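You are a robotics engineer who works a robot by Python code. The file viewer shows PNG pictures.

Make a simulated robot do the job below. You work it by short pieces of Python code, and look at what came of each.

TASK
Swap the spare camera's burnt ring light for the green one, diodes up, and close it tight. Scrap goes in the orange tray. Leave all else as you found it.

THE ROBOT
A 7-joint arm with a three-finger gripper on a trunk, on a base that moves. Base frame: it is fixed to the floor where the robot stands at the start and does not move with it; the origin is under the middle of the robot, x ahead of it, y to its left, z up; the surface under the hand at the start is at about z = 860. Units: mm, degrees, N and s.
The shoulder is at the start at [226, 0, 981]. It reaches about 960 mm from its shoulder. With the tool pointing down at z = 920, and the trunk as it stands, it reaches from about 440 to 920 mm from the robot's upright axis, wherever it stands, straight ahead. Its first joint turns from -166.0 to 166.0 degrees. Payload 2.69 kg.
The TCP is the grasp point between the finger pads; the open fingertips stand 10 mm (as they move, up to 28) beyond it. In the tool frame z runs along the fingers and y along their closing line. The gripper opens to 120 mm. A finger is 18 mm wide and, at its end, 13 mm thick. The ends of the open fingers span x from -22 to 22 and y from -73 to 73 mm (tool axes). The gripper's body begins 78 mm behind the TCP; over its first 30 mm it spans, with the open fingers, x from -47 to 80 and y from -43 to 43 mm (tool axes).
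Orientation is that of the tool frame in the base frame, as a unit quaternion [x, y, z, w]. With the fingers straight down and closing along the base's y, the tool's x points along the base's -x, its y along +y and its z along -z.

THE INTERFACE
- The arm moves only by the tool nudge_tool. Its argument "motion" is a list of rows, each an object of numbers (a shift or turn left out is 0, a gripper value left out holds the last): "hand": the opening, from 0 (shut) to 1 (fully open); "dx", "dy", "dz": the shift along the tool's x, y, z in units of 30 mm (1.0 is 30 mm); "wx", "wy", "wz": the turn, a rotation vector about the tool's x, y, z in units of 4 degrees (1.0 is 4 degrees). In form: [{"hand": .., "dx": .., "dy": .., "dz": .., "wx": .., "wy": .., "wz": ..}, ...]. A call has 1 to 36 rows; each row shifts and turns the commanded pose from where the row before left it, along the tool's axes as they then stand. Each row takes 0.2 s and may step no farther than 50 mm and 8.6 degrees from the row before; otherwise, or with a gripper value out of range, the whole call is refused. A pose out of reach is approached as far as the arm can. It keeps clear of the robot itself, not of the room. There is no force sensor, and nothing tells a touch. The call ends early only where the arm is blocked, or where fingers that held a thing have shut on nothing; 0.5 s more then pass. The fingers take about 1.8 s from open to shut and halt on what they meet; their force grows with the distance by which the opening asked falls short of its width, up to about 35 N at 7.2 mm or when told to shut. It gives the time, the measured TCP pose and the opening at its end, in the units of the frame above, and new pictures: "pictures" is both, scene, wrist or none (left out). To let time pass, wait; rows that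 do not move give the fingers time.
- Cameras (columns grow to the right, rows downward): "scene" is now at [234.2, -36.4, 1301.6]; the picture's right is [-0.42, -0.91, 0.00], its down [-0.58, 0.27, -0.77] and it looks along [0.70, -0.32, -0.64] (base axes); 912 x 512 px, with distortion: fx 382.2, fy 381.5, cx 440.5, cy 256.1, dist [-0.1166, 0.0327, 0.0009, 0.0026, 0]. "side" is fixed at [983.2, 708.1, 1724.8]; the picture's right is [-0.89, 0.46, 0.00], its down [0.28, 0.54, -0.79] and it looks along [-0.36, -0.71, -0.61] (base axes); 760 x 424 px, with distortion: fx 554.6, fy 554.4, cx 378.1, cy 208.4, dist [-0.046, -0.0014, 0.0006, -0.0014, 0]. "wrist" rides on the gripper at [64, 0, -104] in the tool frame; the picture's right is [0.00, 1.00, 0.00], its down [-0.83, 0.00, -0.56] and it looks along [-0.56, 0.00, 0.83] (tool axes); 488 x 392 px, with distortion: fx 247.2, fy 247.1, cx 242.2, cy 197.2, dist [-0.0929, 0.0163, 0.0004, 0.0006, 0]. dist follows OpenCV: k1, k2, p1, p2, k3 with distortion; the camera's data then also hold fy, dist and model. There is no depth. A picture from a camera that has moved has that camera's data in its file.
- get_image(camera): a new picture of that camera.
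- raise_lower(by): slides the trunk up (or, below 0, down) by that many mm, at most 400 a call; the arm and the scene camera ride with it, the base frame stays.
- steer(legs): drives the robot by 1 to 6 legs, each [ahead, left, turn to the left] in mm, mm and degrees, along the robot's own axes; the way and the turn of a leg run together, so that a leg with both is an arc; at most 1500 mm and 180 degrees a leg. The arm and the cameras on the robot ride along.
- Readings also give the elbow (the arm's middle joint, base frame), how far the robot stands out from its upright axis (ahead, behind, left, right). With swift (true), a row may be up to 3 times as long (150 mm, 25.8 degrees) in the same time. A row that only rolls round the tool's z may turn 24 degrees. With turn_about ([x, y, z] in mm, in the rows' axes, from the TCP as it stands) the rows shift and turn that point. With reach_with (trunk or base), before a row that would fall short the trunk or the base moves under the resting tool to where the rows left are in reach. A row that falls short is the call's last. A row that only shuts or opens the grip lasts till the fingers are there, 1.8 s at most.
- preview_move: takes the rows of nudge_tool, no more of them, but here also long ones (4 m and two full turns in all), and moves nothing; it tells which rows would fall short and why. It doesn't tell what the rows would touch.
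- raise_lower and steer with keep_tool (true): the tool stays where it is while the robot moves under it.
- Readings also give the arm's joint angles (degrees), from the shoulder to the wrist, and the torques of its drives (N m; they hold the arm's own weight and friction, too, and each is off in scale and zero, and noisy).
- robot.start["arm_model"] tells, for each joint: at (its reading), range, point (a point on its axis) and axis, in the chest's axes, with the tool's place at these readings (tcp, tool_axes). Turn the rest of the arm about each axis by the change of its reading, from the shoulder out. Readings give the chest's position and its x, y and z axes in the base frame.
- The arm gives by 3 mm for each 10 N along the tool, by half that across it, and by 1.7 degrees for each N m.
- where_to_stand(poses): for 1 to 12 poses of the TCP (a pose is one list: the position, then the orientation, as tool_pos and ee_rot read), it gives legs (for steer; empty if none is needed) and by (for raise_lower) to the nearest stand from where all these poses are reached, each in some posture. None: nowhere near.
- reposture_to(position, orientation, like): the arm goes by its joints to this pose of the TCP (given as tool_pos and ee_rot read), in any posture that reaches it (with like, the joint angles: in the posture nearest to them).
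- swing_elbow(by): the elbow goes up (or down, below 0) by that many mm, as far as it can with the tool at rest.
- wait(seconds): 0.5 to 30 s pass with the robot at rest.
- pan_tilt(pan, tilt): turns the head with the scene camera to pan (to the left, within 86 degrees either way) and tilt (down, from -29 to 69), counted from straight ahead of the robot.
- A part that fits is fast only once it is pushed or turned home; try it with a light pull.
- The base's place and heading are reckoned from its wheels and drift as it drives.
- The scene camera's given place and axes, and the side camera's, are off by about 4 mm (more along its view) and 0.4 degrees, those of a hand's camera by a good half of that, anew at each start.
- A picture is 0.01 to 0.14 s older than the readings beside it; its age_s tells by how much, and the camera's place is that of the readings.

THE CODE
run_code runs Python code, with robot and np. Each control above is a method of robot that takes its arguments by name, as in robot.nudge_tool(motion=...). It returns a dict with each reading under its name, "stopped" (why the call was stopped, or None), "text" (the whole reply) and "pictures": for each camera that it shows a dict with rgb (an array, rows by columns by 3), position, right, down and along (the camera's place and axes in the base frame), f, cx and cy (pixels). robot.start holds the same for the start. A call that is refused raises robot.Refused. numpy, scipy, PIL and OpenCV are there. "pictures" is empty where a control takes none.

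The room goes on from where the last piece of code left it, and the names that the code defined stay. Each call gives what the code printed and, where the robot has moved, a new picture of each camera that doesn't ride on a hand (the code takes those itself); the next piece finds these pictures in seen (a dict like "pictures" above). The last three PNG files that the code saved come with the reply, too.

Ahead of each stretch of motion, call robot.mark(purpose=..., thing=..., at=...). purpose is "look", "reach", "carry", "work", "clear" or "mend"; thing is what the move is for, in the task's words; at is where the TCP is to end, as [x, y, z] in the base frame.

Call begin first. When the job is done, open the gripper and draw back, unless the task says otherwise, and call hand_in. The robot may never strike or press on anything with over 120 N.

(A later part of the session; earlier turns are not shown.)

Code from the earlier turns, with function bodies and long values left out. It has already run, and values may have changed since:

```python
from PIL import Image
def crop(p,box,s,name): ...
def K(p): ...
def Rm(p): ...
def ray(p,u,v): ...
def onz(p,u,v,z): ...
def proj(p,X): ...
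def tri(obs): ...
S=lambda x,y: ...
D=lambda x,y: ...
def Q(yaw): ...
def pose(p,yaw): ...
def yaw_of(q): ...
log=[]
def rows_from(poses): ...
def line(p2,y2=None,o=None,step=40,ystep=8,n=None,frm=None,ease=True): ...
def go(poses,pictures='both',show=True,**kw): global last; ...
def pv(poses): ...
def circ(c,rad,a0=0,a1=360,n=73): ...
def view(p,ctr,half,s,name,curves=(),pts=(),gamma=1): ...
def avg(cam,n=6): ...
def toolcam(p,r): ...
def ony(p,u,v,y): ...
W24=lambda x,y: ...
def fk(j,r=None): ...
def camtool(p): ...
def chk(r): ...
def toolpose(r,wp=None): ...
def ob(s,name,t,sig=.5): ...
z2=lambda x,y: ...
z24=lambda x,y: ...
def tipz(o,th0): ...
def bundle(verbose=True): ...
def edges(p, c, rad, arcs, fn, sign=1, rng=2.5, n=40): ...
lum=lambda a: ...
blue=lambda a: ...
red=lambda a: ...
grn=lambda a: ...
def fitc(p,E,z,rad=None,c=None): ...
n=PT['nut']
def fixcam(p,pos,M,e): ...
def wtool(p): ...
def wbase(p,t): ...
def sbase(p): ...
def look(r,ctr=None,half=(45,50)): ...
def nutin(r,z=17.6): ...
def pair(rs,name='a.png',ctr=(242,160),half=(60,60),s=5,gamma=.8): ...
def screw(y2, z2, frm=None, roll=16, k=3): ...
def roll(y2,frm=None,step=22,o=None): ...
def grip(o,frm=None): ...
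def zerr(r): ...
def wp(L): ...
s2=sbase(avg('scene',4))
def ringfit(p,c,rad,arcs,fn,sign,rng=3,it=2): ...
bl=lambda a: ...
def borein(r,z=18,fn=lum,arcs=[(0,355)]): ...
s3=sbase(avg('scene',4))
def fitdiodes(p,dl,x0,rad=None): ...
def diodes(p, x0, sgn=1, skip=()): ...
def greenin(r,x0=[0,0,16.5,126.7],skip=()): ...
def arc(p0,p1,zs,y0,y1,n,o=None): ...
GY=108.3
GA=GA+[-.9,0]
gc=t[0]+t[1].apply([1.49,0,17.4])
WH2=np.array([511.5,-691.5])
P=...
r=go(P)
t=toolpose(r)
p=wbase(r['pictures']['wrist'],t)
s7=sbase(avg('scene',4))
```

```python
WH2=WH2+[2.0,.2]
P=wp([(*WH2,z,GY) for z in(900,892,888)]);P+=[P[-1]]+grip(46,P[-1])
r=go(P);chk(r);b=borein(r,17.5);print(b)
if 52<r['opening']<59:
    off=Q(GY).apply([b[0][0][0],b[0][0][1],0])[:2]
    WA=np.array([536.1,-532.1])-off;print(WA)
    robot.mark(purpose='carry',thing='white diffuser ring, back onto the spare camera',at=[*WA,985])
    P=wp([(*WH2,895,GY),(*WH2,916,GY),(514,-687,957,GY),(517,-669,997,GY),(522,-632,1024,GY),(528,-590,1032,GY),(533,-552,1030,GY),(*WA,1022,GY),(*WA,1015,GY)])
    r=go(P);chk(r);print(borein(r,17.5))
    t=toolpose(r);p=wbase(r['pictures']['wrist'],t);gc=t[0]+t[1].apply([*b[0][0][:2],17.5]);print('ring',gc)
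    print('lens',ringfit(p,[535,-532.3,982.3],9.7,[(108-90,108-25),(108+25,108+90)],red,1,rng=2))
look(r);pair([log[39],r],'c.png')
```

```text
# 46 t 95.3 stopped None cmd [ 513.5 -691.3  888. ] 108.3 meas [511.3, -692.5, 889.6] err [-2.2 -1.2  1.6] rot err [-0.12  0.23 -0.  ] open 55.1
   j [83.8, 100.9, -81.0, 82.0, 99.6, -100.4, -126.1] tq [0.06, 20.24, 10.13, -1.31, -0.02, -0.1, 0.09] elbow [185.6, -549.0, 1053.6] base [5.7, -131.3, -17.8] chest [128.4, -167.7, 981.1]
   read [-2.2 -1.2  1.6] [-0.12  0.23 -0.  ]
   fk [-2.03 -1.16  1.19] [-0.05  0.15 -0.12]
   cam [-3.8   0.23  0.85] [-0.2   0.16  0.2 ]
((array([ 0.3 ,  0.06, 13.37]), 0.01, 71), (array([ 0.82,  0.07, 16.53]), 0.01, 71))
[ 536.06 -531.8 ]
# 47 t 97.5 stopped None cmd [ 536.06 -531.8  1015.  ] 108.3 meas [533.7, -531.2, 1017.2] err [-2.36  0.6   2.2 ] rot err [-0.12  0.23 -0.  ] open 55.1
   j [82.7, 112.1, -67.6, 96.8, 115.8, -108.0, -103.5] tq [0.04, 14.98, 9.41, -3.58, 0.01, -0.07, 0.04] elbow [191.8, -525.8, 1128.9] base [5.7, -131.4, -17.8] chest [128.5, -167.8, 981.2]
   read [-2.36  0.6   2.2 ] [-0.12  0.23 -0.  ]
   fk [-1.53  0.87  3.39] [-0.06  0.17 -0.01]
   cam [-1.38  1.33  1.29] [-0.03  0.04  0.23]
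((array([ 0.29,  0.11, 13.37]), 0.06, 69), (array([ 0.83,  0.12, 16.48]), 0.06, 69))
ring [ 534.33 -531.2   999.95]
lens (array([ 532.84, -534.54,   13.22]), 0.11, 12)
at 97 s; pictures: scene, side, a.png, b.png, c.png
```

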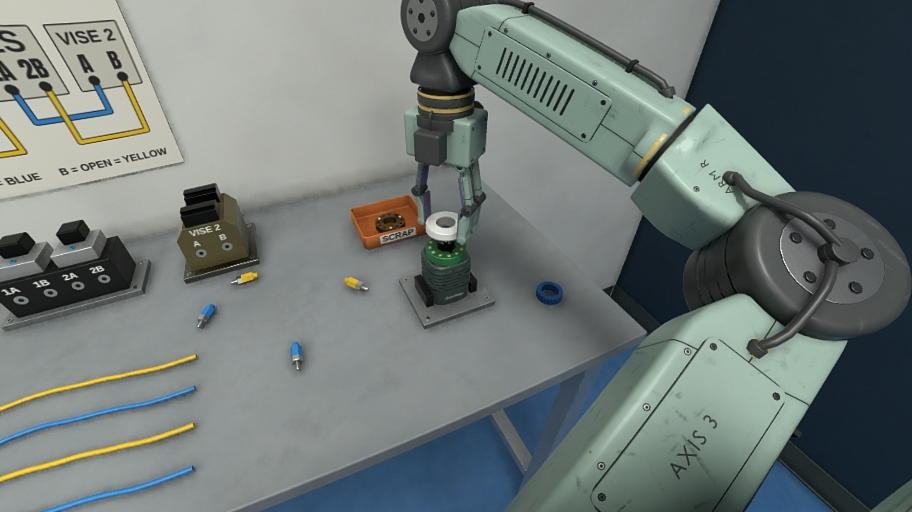

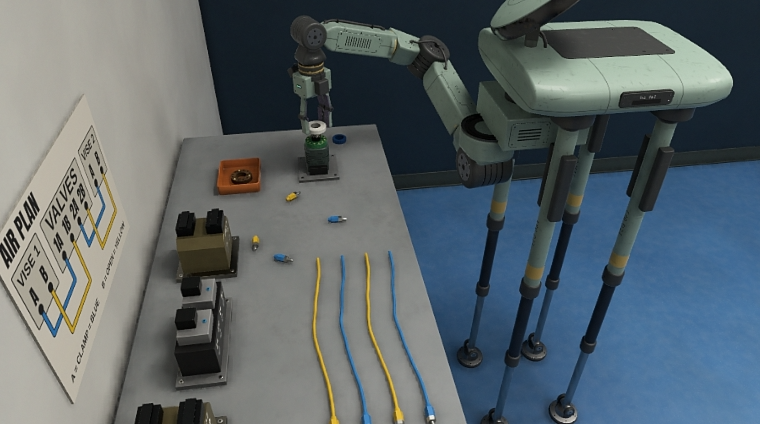

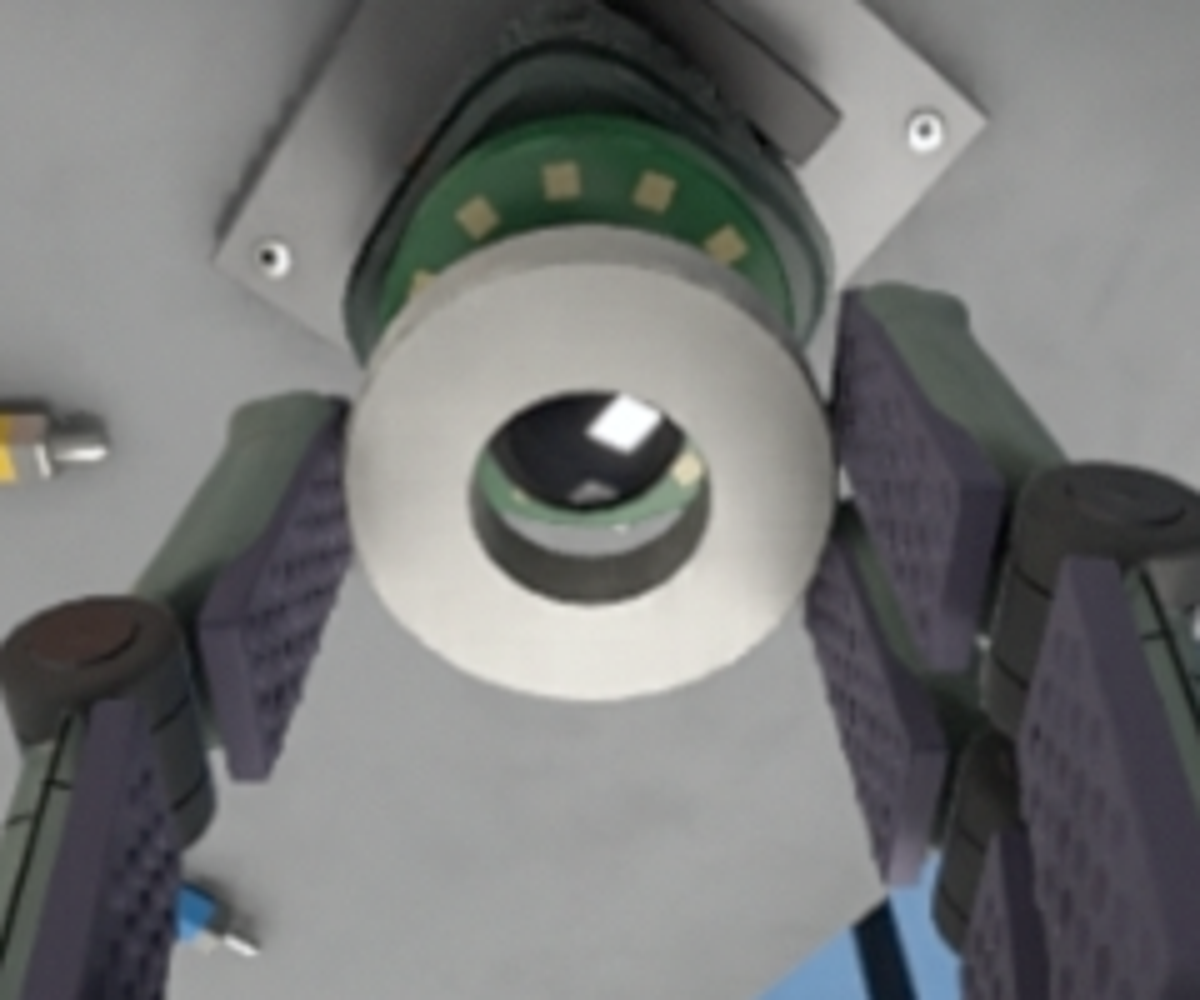

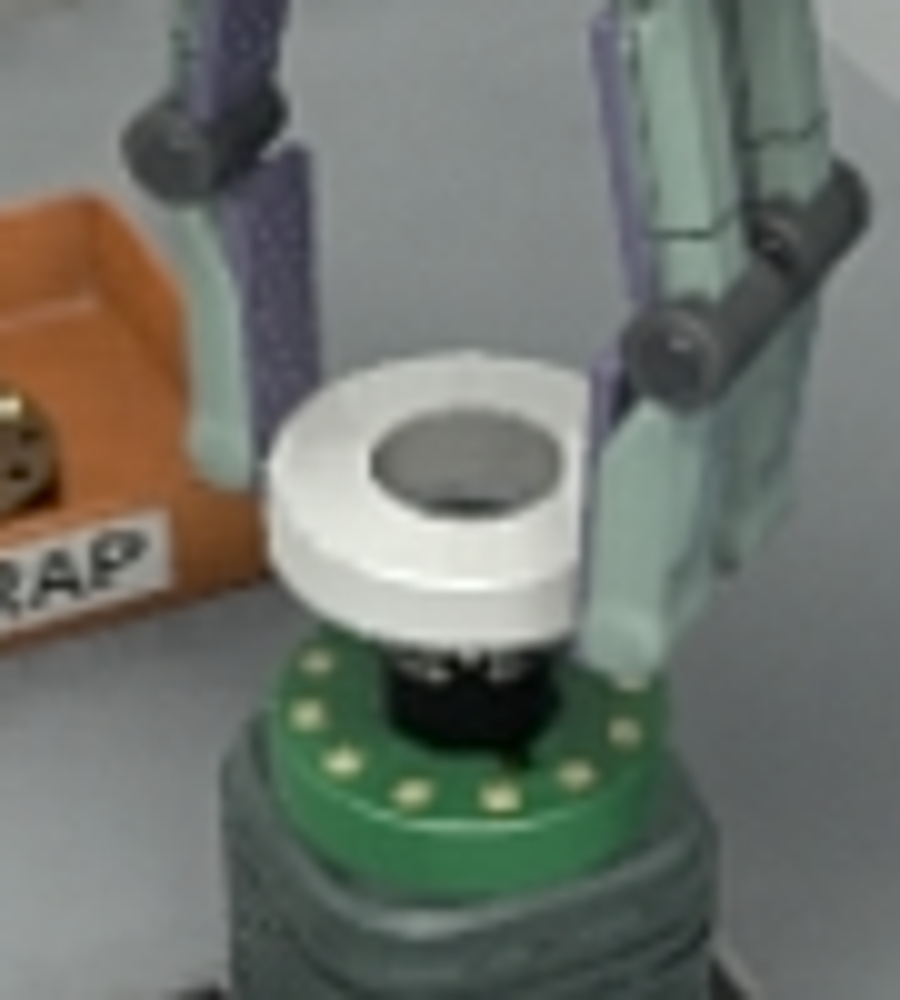

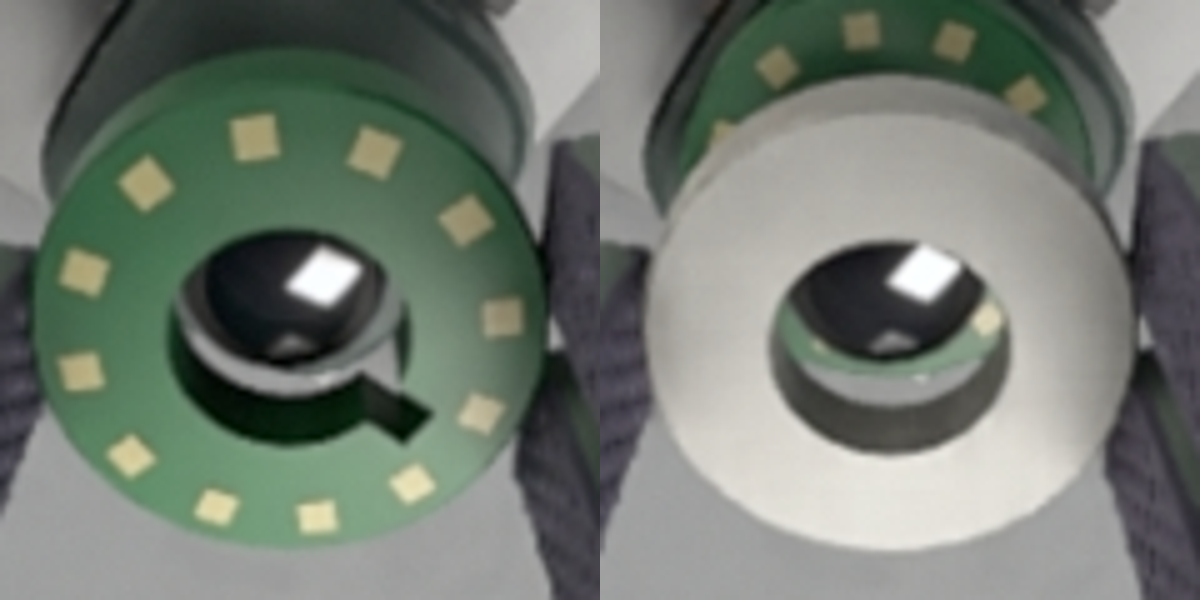

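```python
WA=WA+[.1,-.7]
r=go(wp([(*WA,z,GY) for z in(1012,1008,1004,1000)]));chk(r)
if zerr(r)<3 and r['joint torques'][1]>13.5:
    r=go(wp([(*WA,z,GY) for z in(995,990,986.5,984)]));chk(r)
look(r);pair([log[26],r],'c.png')
t=toolpose(r);print('ring',t[0]+t[1].apply([.5,.1,17.1]))
```

```text
# 48 t 98.6 stopped None cmd [ 536.16 -532.5  1000.  ] 108.3 meas [536.0, -532.1, 1002.5] err [-0.16  0.4   2.5 ] rot err [-0.12  0.23 -0.  ] open 55.1
   j [82.8, 110.5, -68.5, 98.3, 114.5, -106.9, -103.0] tq [0.37, 15.83, 9.68, -3.17, -0.03, -0.09, 0.09] elbow [192.4, -533.3, 1118.3] base [5.7, -131.3, -17.8] chest [128.5, -167.7, 981.2]
   read [-0.16  0.4   2.5 ] [-0.12  0.23 -0.  ]
   fk [-0.04  0.59  1.98] [ 0.06  0.1  -0.02]
   cam [-0.84  0.54  0.19] [-0.24  0.12  0.25]
# 49 t 99.6 stopped None cmd [ 536.16 -532.5   984.  ] 108.3 meas [535.5, -531.9, 987.7] err [-0.66  0.6   3.7 ] rot err [-0.12  0.23 -0.  ] open 55.1
   j [83.2, 109.1, -69.2, 99.9, 113.2, -106.1, -102.5] tq [-0.44, 14.18, 7.87, -2.64, 0.02, -0.14, 0.13] elbow [188.6, -535.0, 1108.6] base [5.7, -131.4, -17.8] chest [128.3, -167.6, 981.3]
   read [-0.66  0.6   3.7 ] [-0.12  0.23 -0.  ]
   fk [-1.38 -0.52  3.8 ] [-0.09  0.16 -0.12]
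   cam [-1.58 -0.39  2.18] [-0.17  0.16  0.13]
ring [ 534.93 -533.2   970.21]
at 100 s; pictures: scene, side, a.png, b.png, c.png
```

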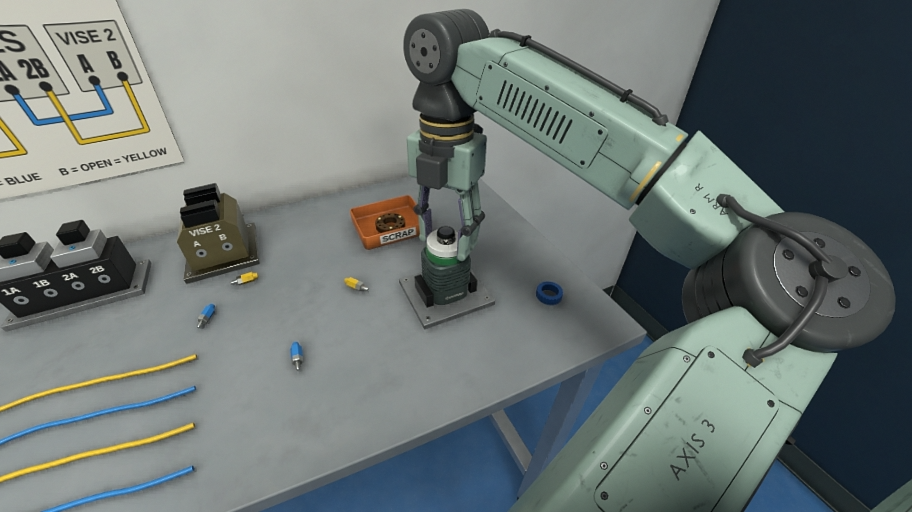

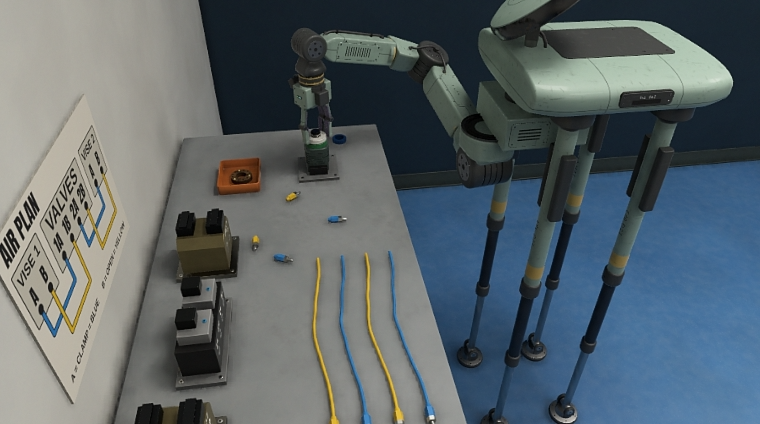

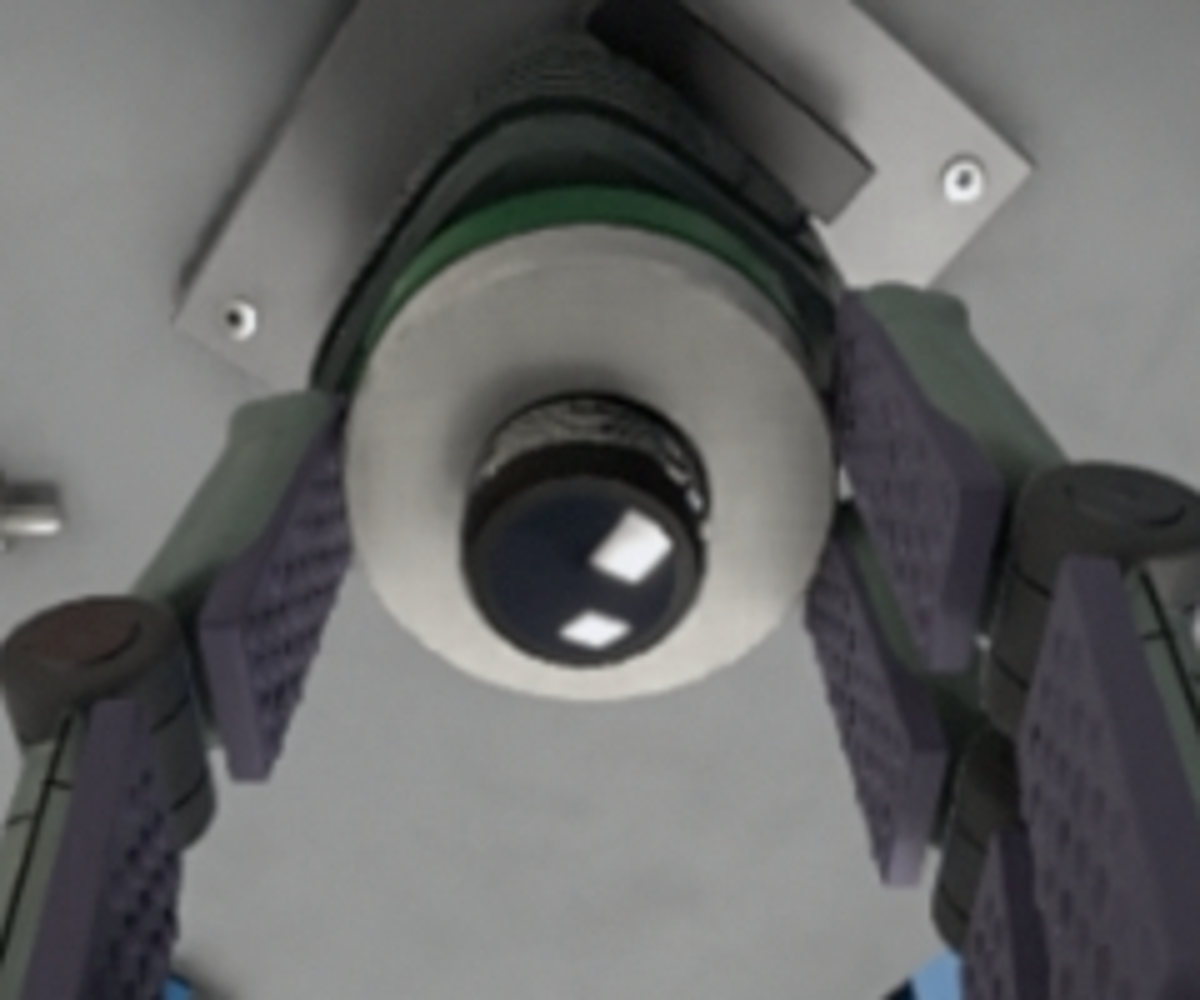

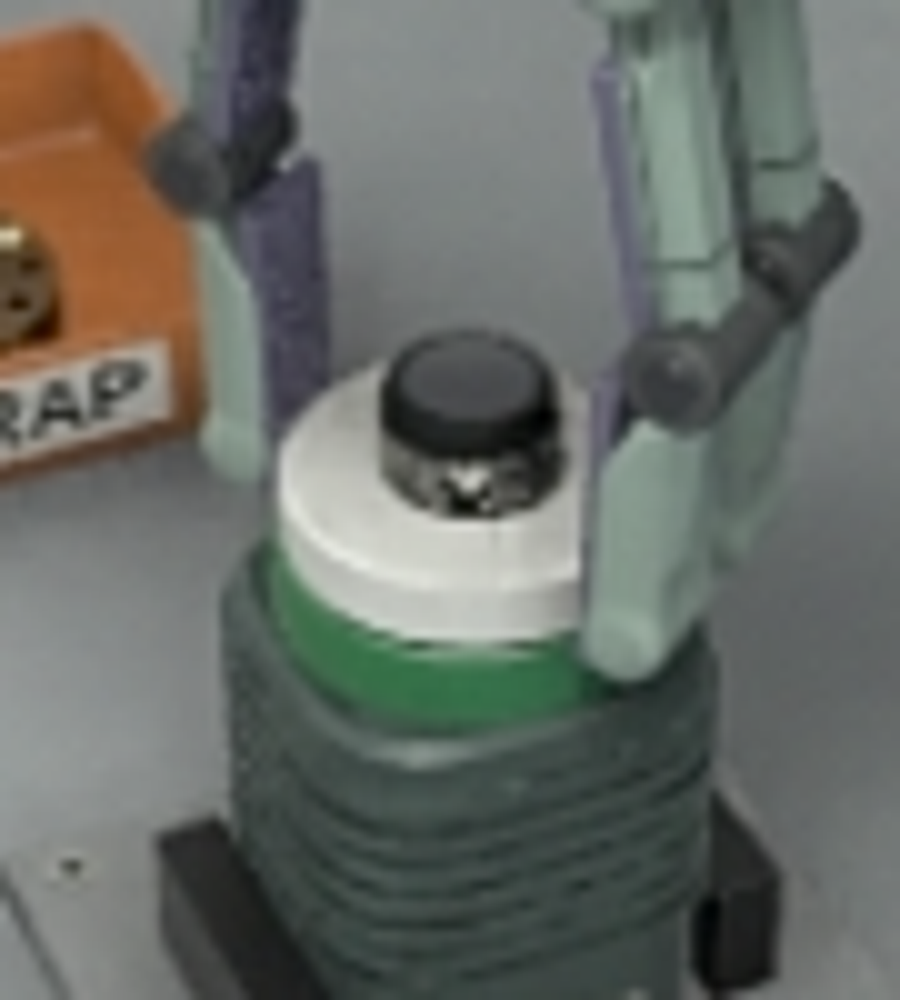

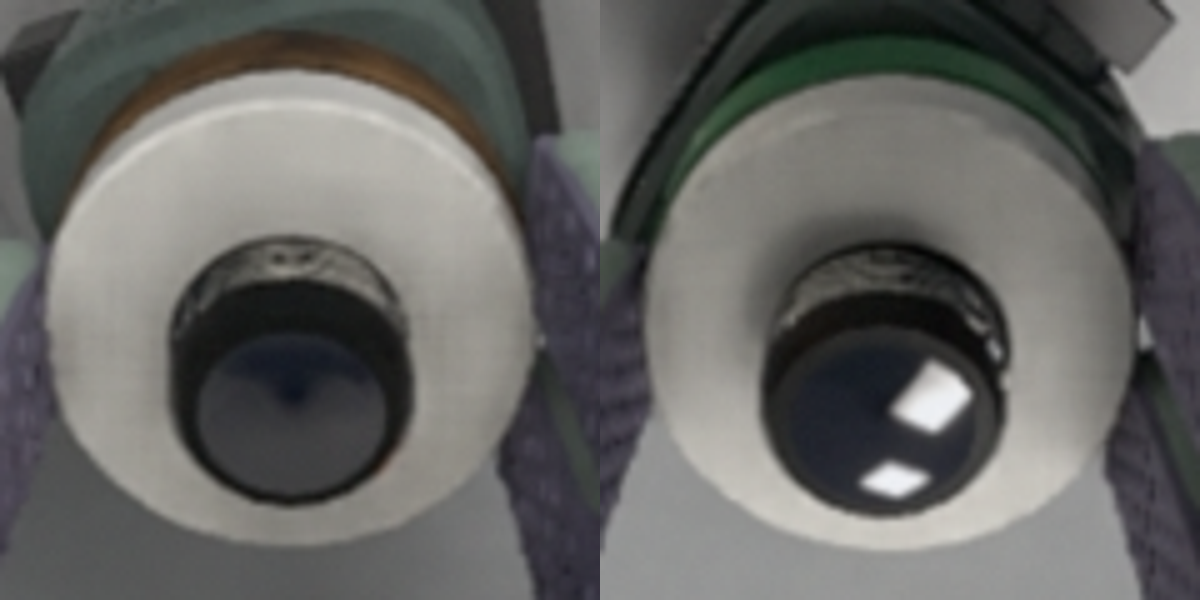

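```python
robot.mark(purpose='clear',thing='white diffuser ring on the spare camera',at=[*WA,1020])
WA=WA+[.6,.6]
P=wp([(*WA,985.8,GY)]);P+=grip(68,P[-1])+wp([(*WA,994,GY),(*WA,1010,GY)])
r=go(P);chk(r)
N2=np.array([419.,-649.7])
robot.mark(purpose='reach',thing='blue lock nut on the table',at=[*N2,888.5])
P=wp([(534,-535,1023,GY),(512,-556,1030,GY),(480,-588,1025,GY),(452,-617,1002,GY,58),(432,-637,966,GY),(421,-648,928,GY),(*N2,908,GY)])
pv(P);r=go(P);chk(r);look(r)
t=toolpose(r);p=wbase(r['pictures']['wrist'],t);print(t[0],ringfit(p,[417.5,-650,872.3],13.3,[(0,355)],blue,1))
s8=sbase(avg('scene',4))
Image.fromarray(np.hstack([np.array(view(q,n-[0,0,20],30,11,None,gamma=.6).im) for q in(s2,s8)])).save('c.png')
```

```text
# 50 t 101.4 stopped None cmd [ 536.76 -531.9  1010.  ] 108.3 meas [535.1, -532.6, 1010.3] err [-1.66 -0.7   0.3 ] rot err [-0.12  0.23 -0.  ] open 67.9
   j [82.6, 111.3, -67.9, 97.3, 115.0, -107.7, -103.3] tq [-0.2, 15.63, 9.48, -3.63, -0.02, -0.2, 0.16] elbow [195.9, -529.0, 1126.0] base [5.7, -131.3, -17.8] chest [128.5, -167.7, 981.3]
   read [-1.66 -0.7   0.3 ] [-0.12  0.23 -0.  ]
   fk [-1.09 -0.24  1.8 ] [-0.12  0.14 -0.03]
   cam [-3.1   0.85  0.24] [-0.13  0.22  0.23]
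every row is in reach
# 51 t 103.3 stopped None cmd [ 419.  -649.7  908. ] 108.3 meas [418.2, -648.5, 906.1] err [-0.8  1.2 -1.9] rot err [-0.16 -0.03  0.09] open 58.1
   j [100.3, 101.7, -76.1, 100.2, 104.2, -101.4, -123.4] tq [0.28, 17.25, 10.56, -1.56, -0.12, -0.07, 0.06] elbow [85.7, -522.5, 1063.8] base [5.7, -131.3, -17.8] chest [127.6, -167.5, 981.1]
   read [-0.8  1.2 -1.9] [-0.16 -0.03  0.09]
   fk [-1.56  1.56 -2.14] [ 0.    0.12 -0.  ]
   cam [-1.32  1.99 -0.94] [-0.07  0.1   0.42]
[ 417.73 -648.12  906.27] (array([ 417.06, -649.35,   13.3 ]), 0.06, 88)
at 103 s; pictures: scene, side, a.png, b.png, c.png
```

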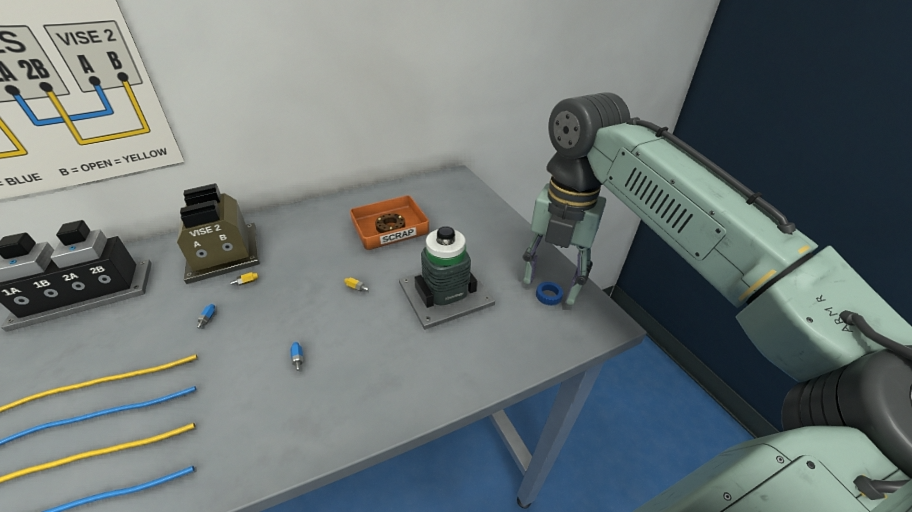

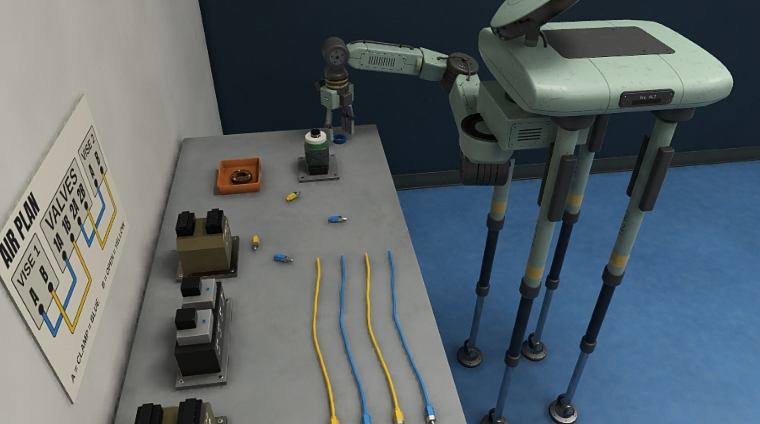

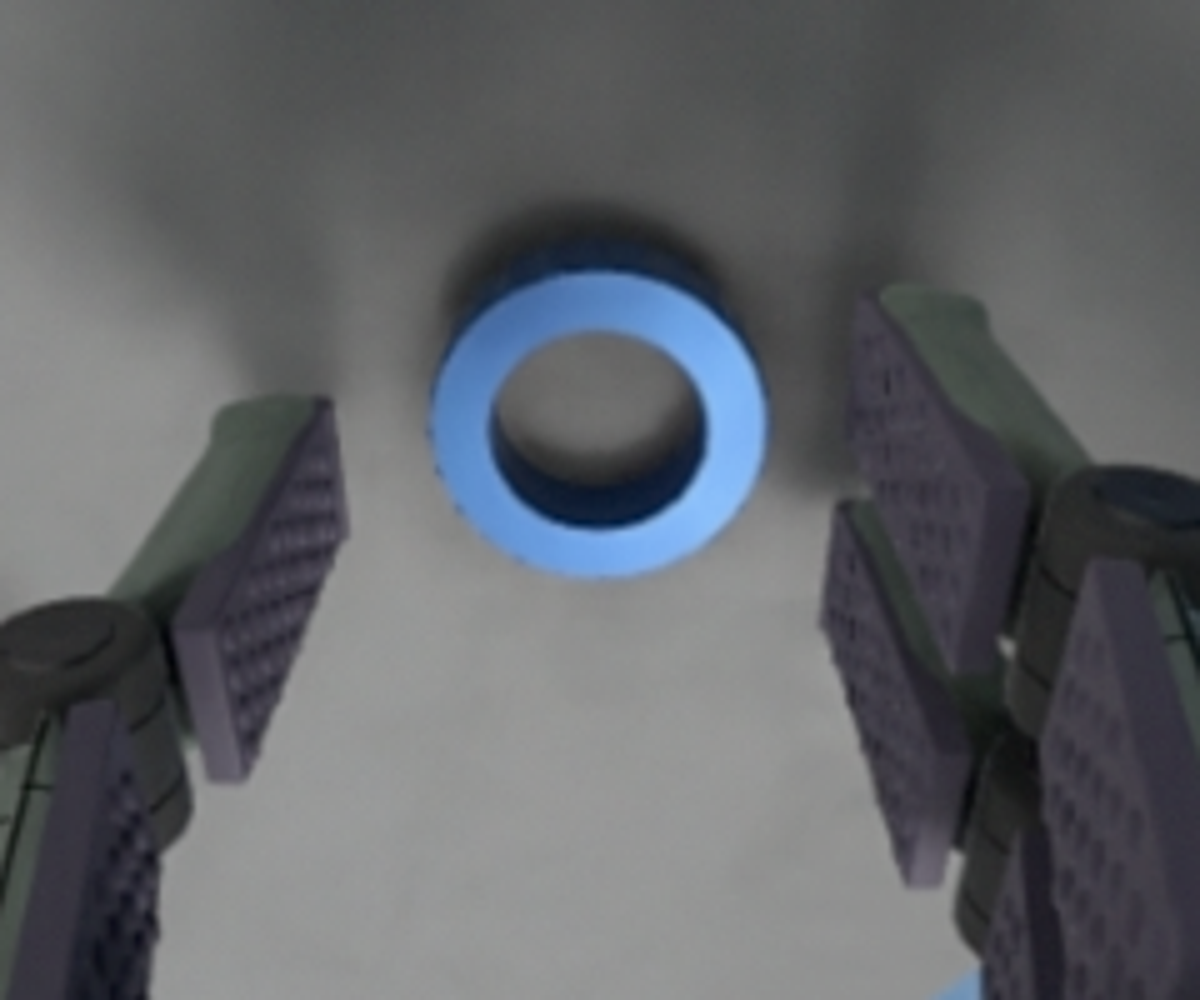

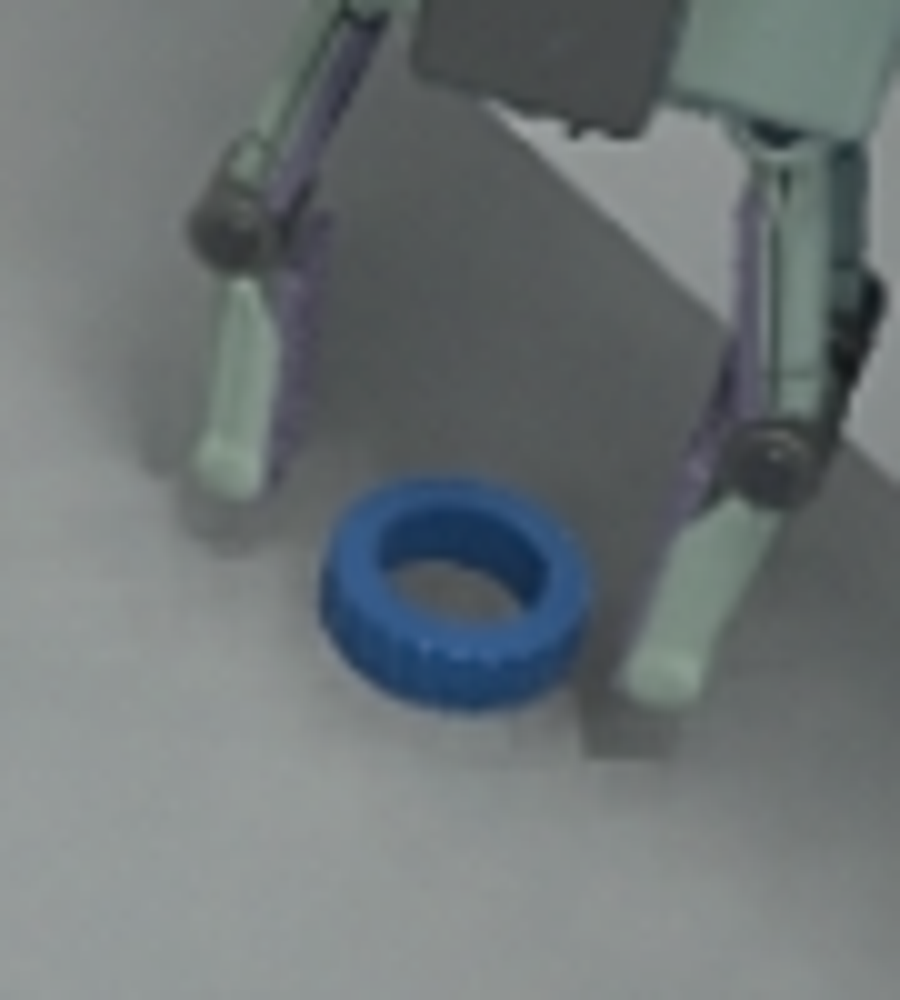

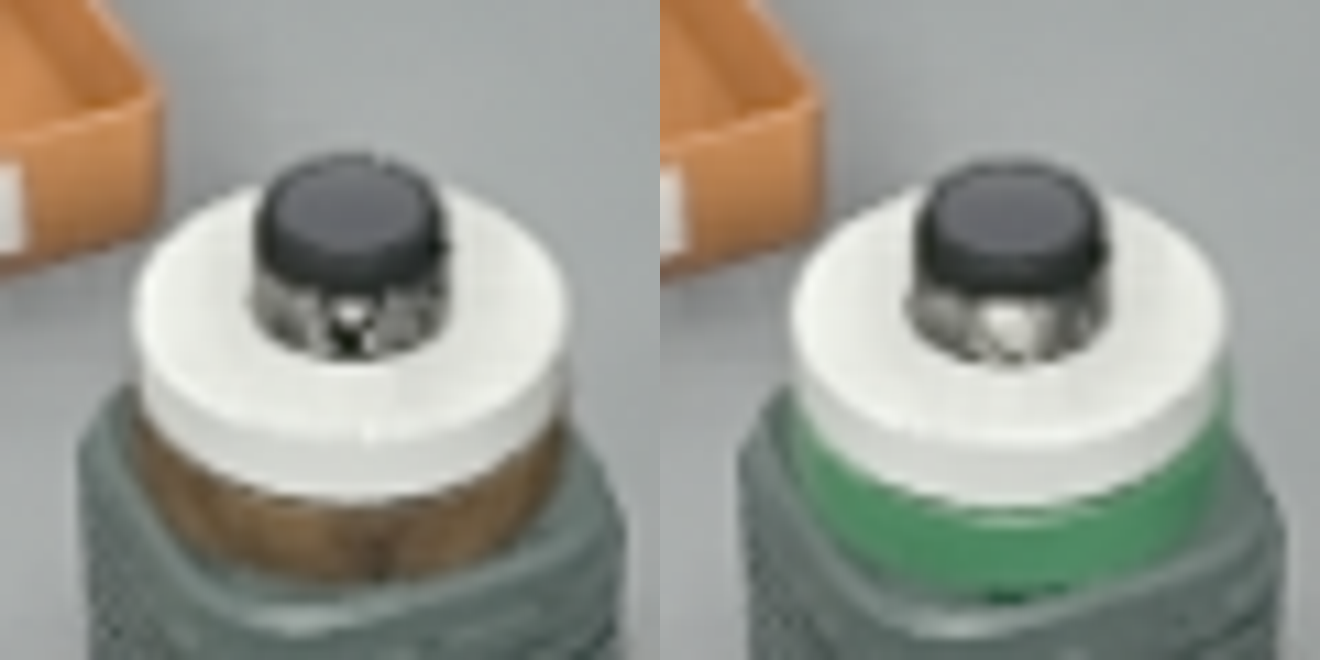

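```python
N2=N2+[-.6,-1.0]
P=wp([(*N2,z,GY) for z in(901,894,890.3)]);P+=[P[-1]]+grip(28,P[-1])
r=go(P);chk(r);b=nutin(r);print(b)
if 37<r['opening']<43:
    zt=toolpose(r)[0][2]-872.2;b=nutin(r,zt);print(zt,b)
    off=Q(GY).apply([b[0][0][0],b[0][0][1],0])[:2]
    NA=np.array([536.3,-532.4])-off;print(NA)
    robot.mark(purpose='carry',thing='blue lock nut, back onto the spare camera',at=[*NA,1002])
    P=wp([(*N2,897,GY),(*N2,917,GY),(423,-646,957,GY),(436,-634,1000,GY),(462,-607,1028,GY),(494,-574,1034,GY),(522,-546,1031,GY),(*NA,1022,GY),(*NA,1015,GY)])
    r=go(P);chk(r);print(nutin(r,zt))
    t=toolpose(r);p=wbase(r['pictures']['wrist'],t);gc=t[0]+t[1].apply([*b[0][0][:2],zt]);print('nut',gc)
    print('barrel top',ringfit(p,[535,-532.3,982],11.5,[(108-70,108+70)],lum,1))
look(r);pair([log[47],r],'c.png')
```

```text
# 52 t 105.1 stopped None cmd [ 418.4 -650.7  890.3] 108.3 meas [417.0, -651.2, 891.3] err [-1.4 -0.5  1. ] rot err [0.07 0.09 0.09] open 40.2
   j [100.5, 100.3, -77.1, 100.8, 102.6, -100.6, -123.5] tq [-0.35, 17.17, 10.42, -1.72, 0.04, -0.04, 0.07] elbow [84.9, -525.0, 1050.7] base [5.7, -131.3, -17.8] chest [127.6, -167.5, 981.0]
   read [-1.4 -0.5  1. ] [0.07 0.09 0.09]
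   fk [-2.05 -0.29  0.6 ] [-0.1   0.13 -0.02]
   cam [-2.01 -0.96 -0.05] [-0.17  0.08  0.34]
((array([-1.01,  0.7 , 13.21]), 0.05, 71), (array([-1.25,  0.69, 18.03]), 0.05, 71))
18.63115433608607 ((array([-1.57,  0.7 , 13.33]), 0.03, 71), (array([-1.25,  0.7 , 18.03]), 0.03, 71))
[ 537.46 -533.67]
# 53 t 107.4 stopped None cmd [ 537.46 -533.67 1015.  ] 108.3 meas [537.3, -532.3, 1016.5] err [-0.16  1.37  1.5 ] rot err [0.07 0.09 0.09] open 40.2
   j [82.8, 113.1, -69.0, 96.4, 116.4, -106.7, -104.4] tq [0.19, 15.34, 9.52, -3.19, -0.1, -0.05, 0.05] elbow [196.8, -525.7, 1131.2] base [5.7, -131.4, -17.8] chest [127.6, -167.5, 980.6]
   read [-0.16  1.37  1.5 ] [0.07 0.09 0.09]
   fk [-1.18  1.01  0.26] [-0.03  0.21  0.09]
   cam [-0.66  0.03  0.52] [-0.1   0.06  0.38]
((array([-1.57,  0.73, 13.31]), 0.05, 70), (array([-1.3 ,  0.73, 18.13]), 0.05, 70))
nut [ 535.51 -531.58  997.06]
barrel top (array([ 534.8 , -532.  ,   12.14]), 0.06, 35)
at 107 s; pictures: scene, side, a.png, b.png, c.png
```

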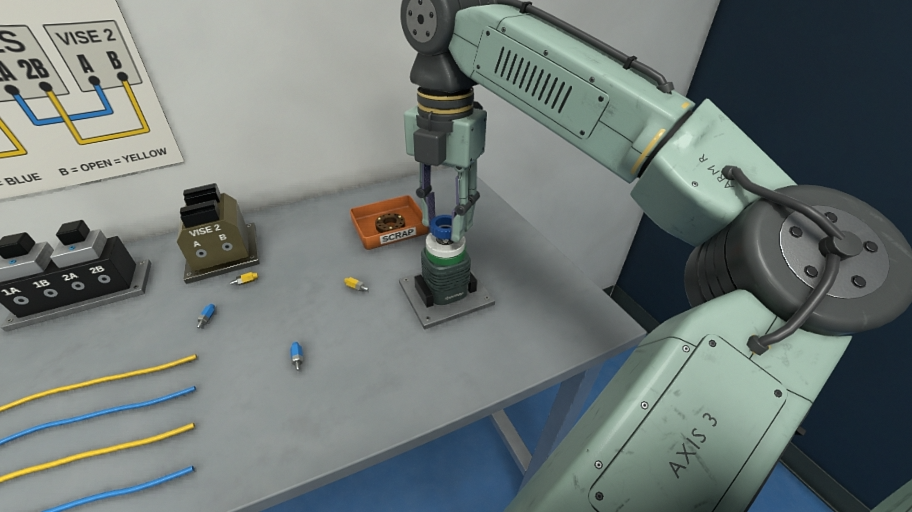

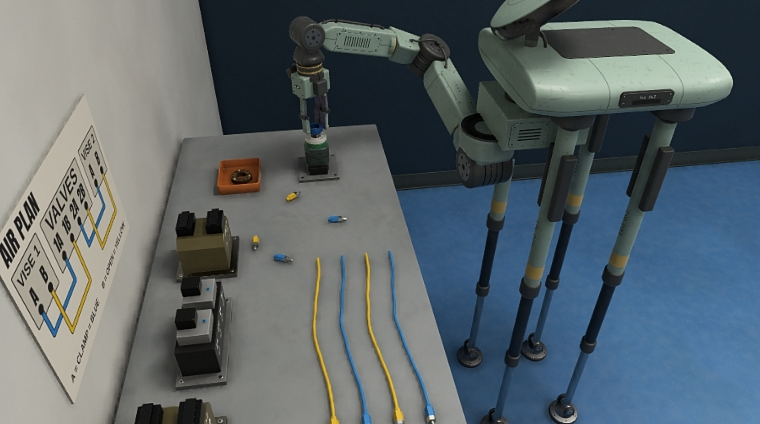

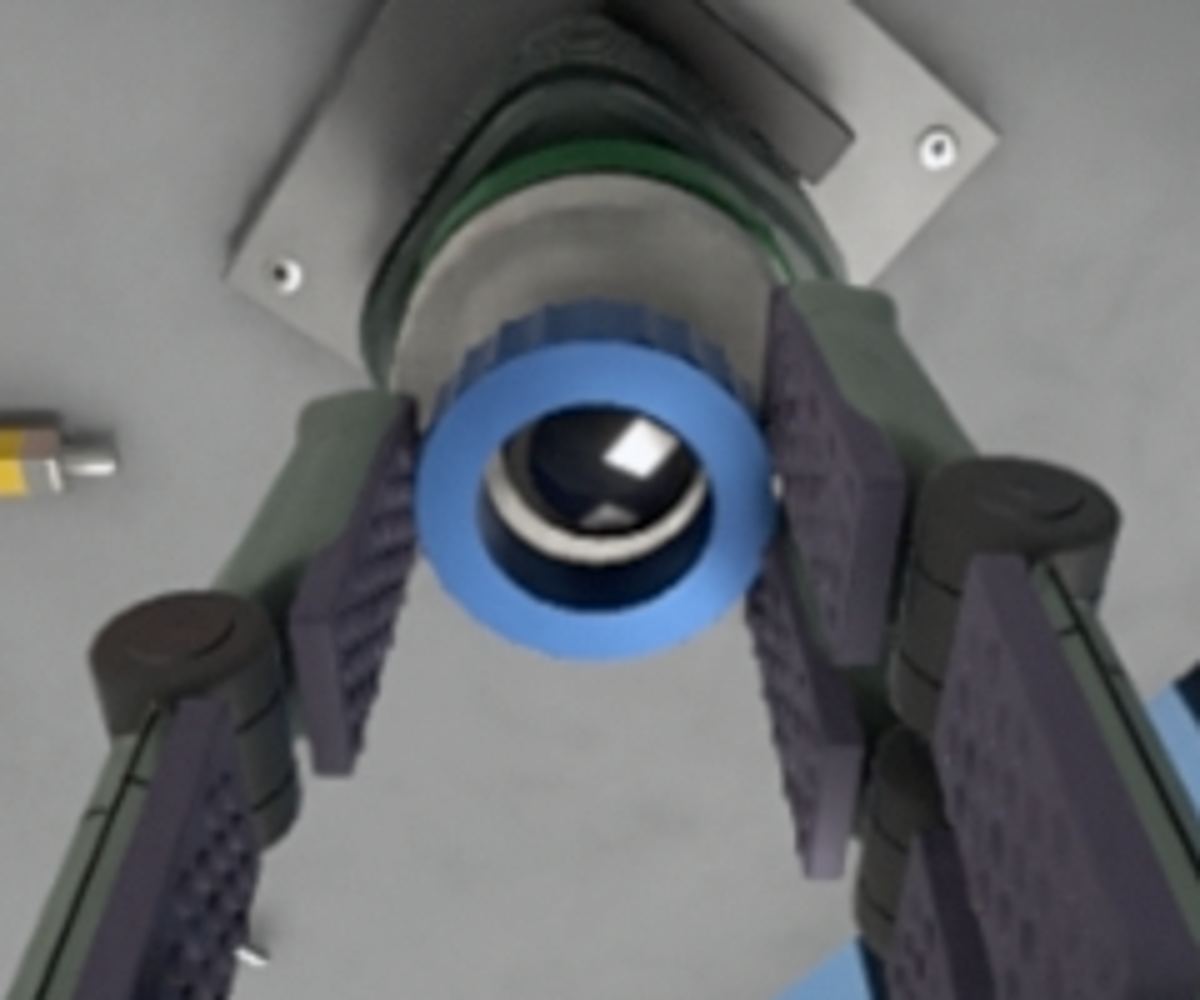

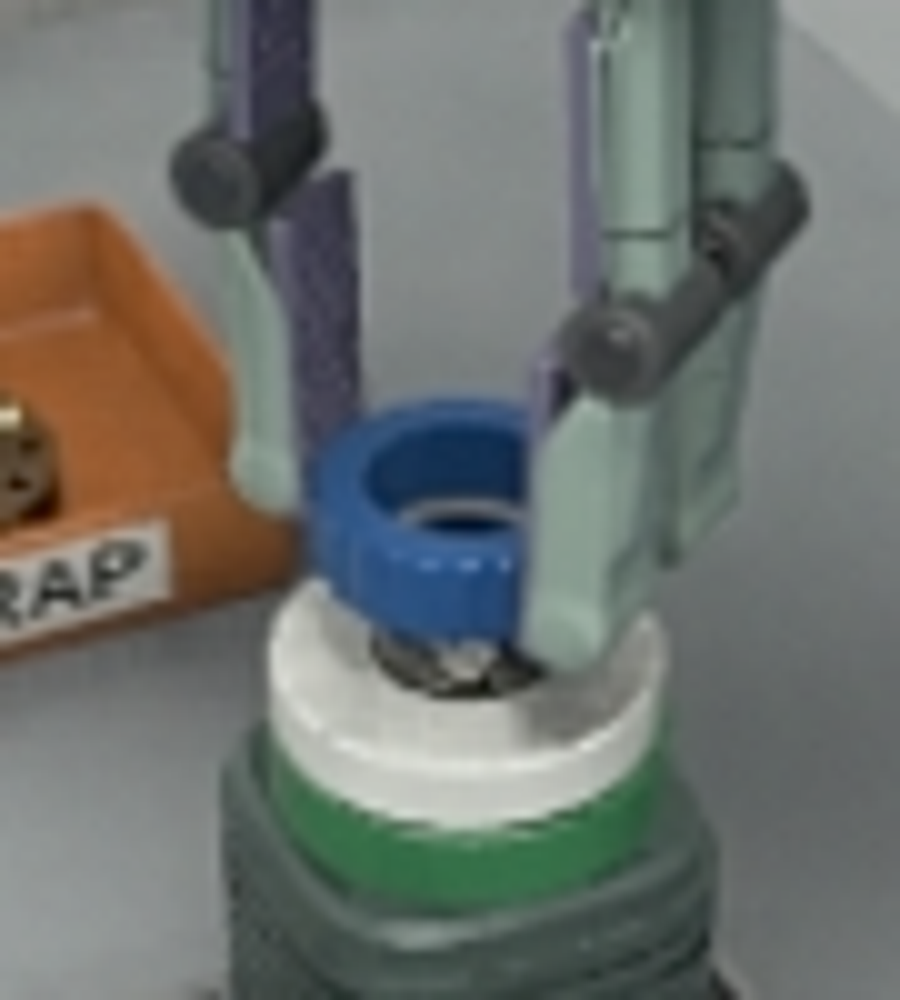

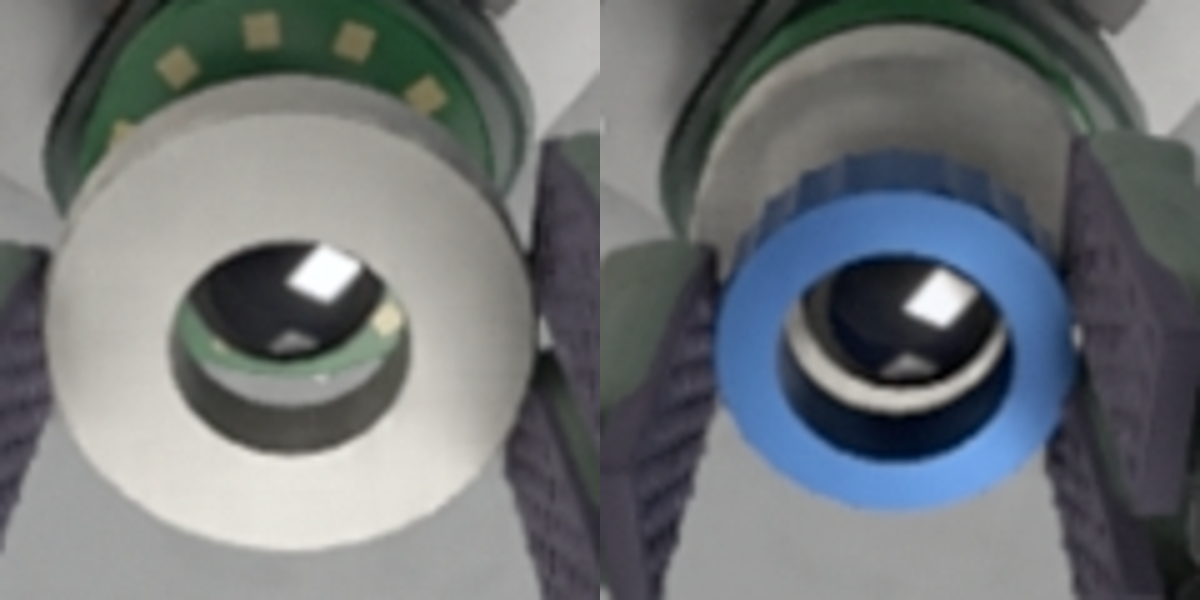

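```python
NA=NA+[-.8,-.3]
r=go(wp([(*NA,z,GY) for z in(1012,1008.5,1005.5,1003.5,1002.5)]));chk(r);print(nutin(r,18.4))
t=toolpose(r);p=wbase(r['pictures']['wrist'],t);gc=t[0]+t[1].apply([-1.45,.72,18.4]);print('nut',gc)
print('lens',ringfit(p,[535,-532.3,982.3],9.7,[(0,355)],red,1,rng=2))
look(r);pair([log[14],r],'c.png',gamma=.6)
```

```text
# 54 t 108.5 stopped None cmd [ 536.66 -533.97 1002.5 ] 108.3 meas [535.0, -533.9, 1005.4] err [-1.66  0.07  2.9 ] rot err [-0.09  0.07  0.09] open 40.2
   j [83.0, 112.0, -69.4, 97.5, 115.5, -106.1, -104.0] tq [0.37, 14.03, 7.43, -3.74, -0.6, 0.23, 0.08] elbow [194.7, -527.5, 1128.6] base [5.7, -131.3, -17.8] chest [127.4, -167.3, 980.8]
   read [-1.66  0.07  2.9 ] [-0.09  0.07  0.09]
   fk [-0.71  0.65  2.88] [-0.02  0.14  0.03]
   cam [-0.45  1.26  2.16] [-0.15  0.06  0.28]
((array([-1.44,  0.7 , 13.22]), 0.05, 71), (array([-1.65,  0.7 , 18.78]), 0.05, 71))
nut [ 534.58 -532.19  986.78]
lens (array([ 534.13, -531.15,    9.55]), 0.08, 73)
at 109 s; pictures: scene, side, a.png, b.png, c.png
```

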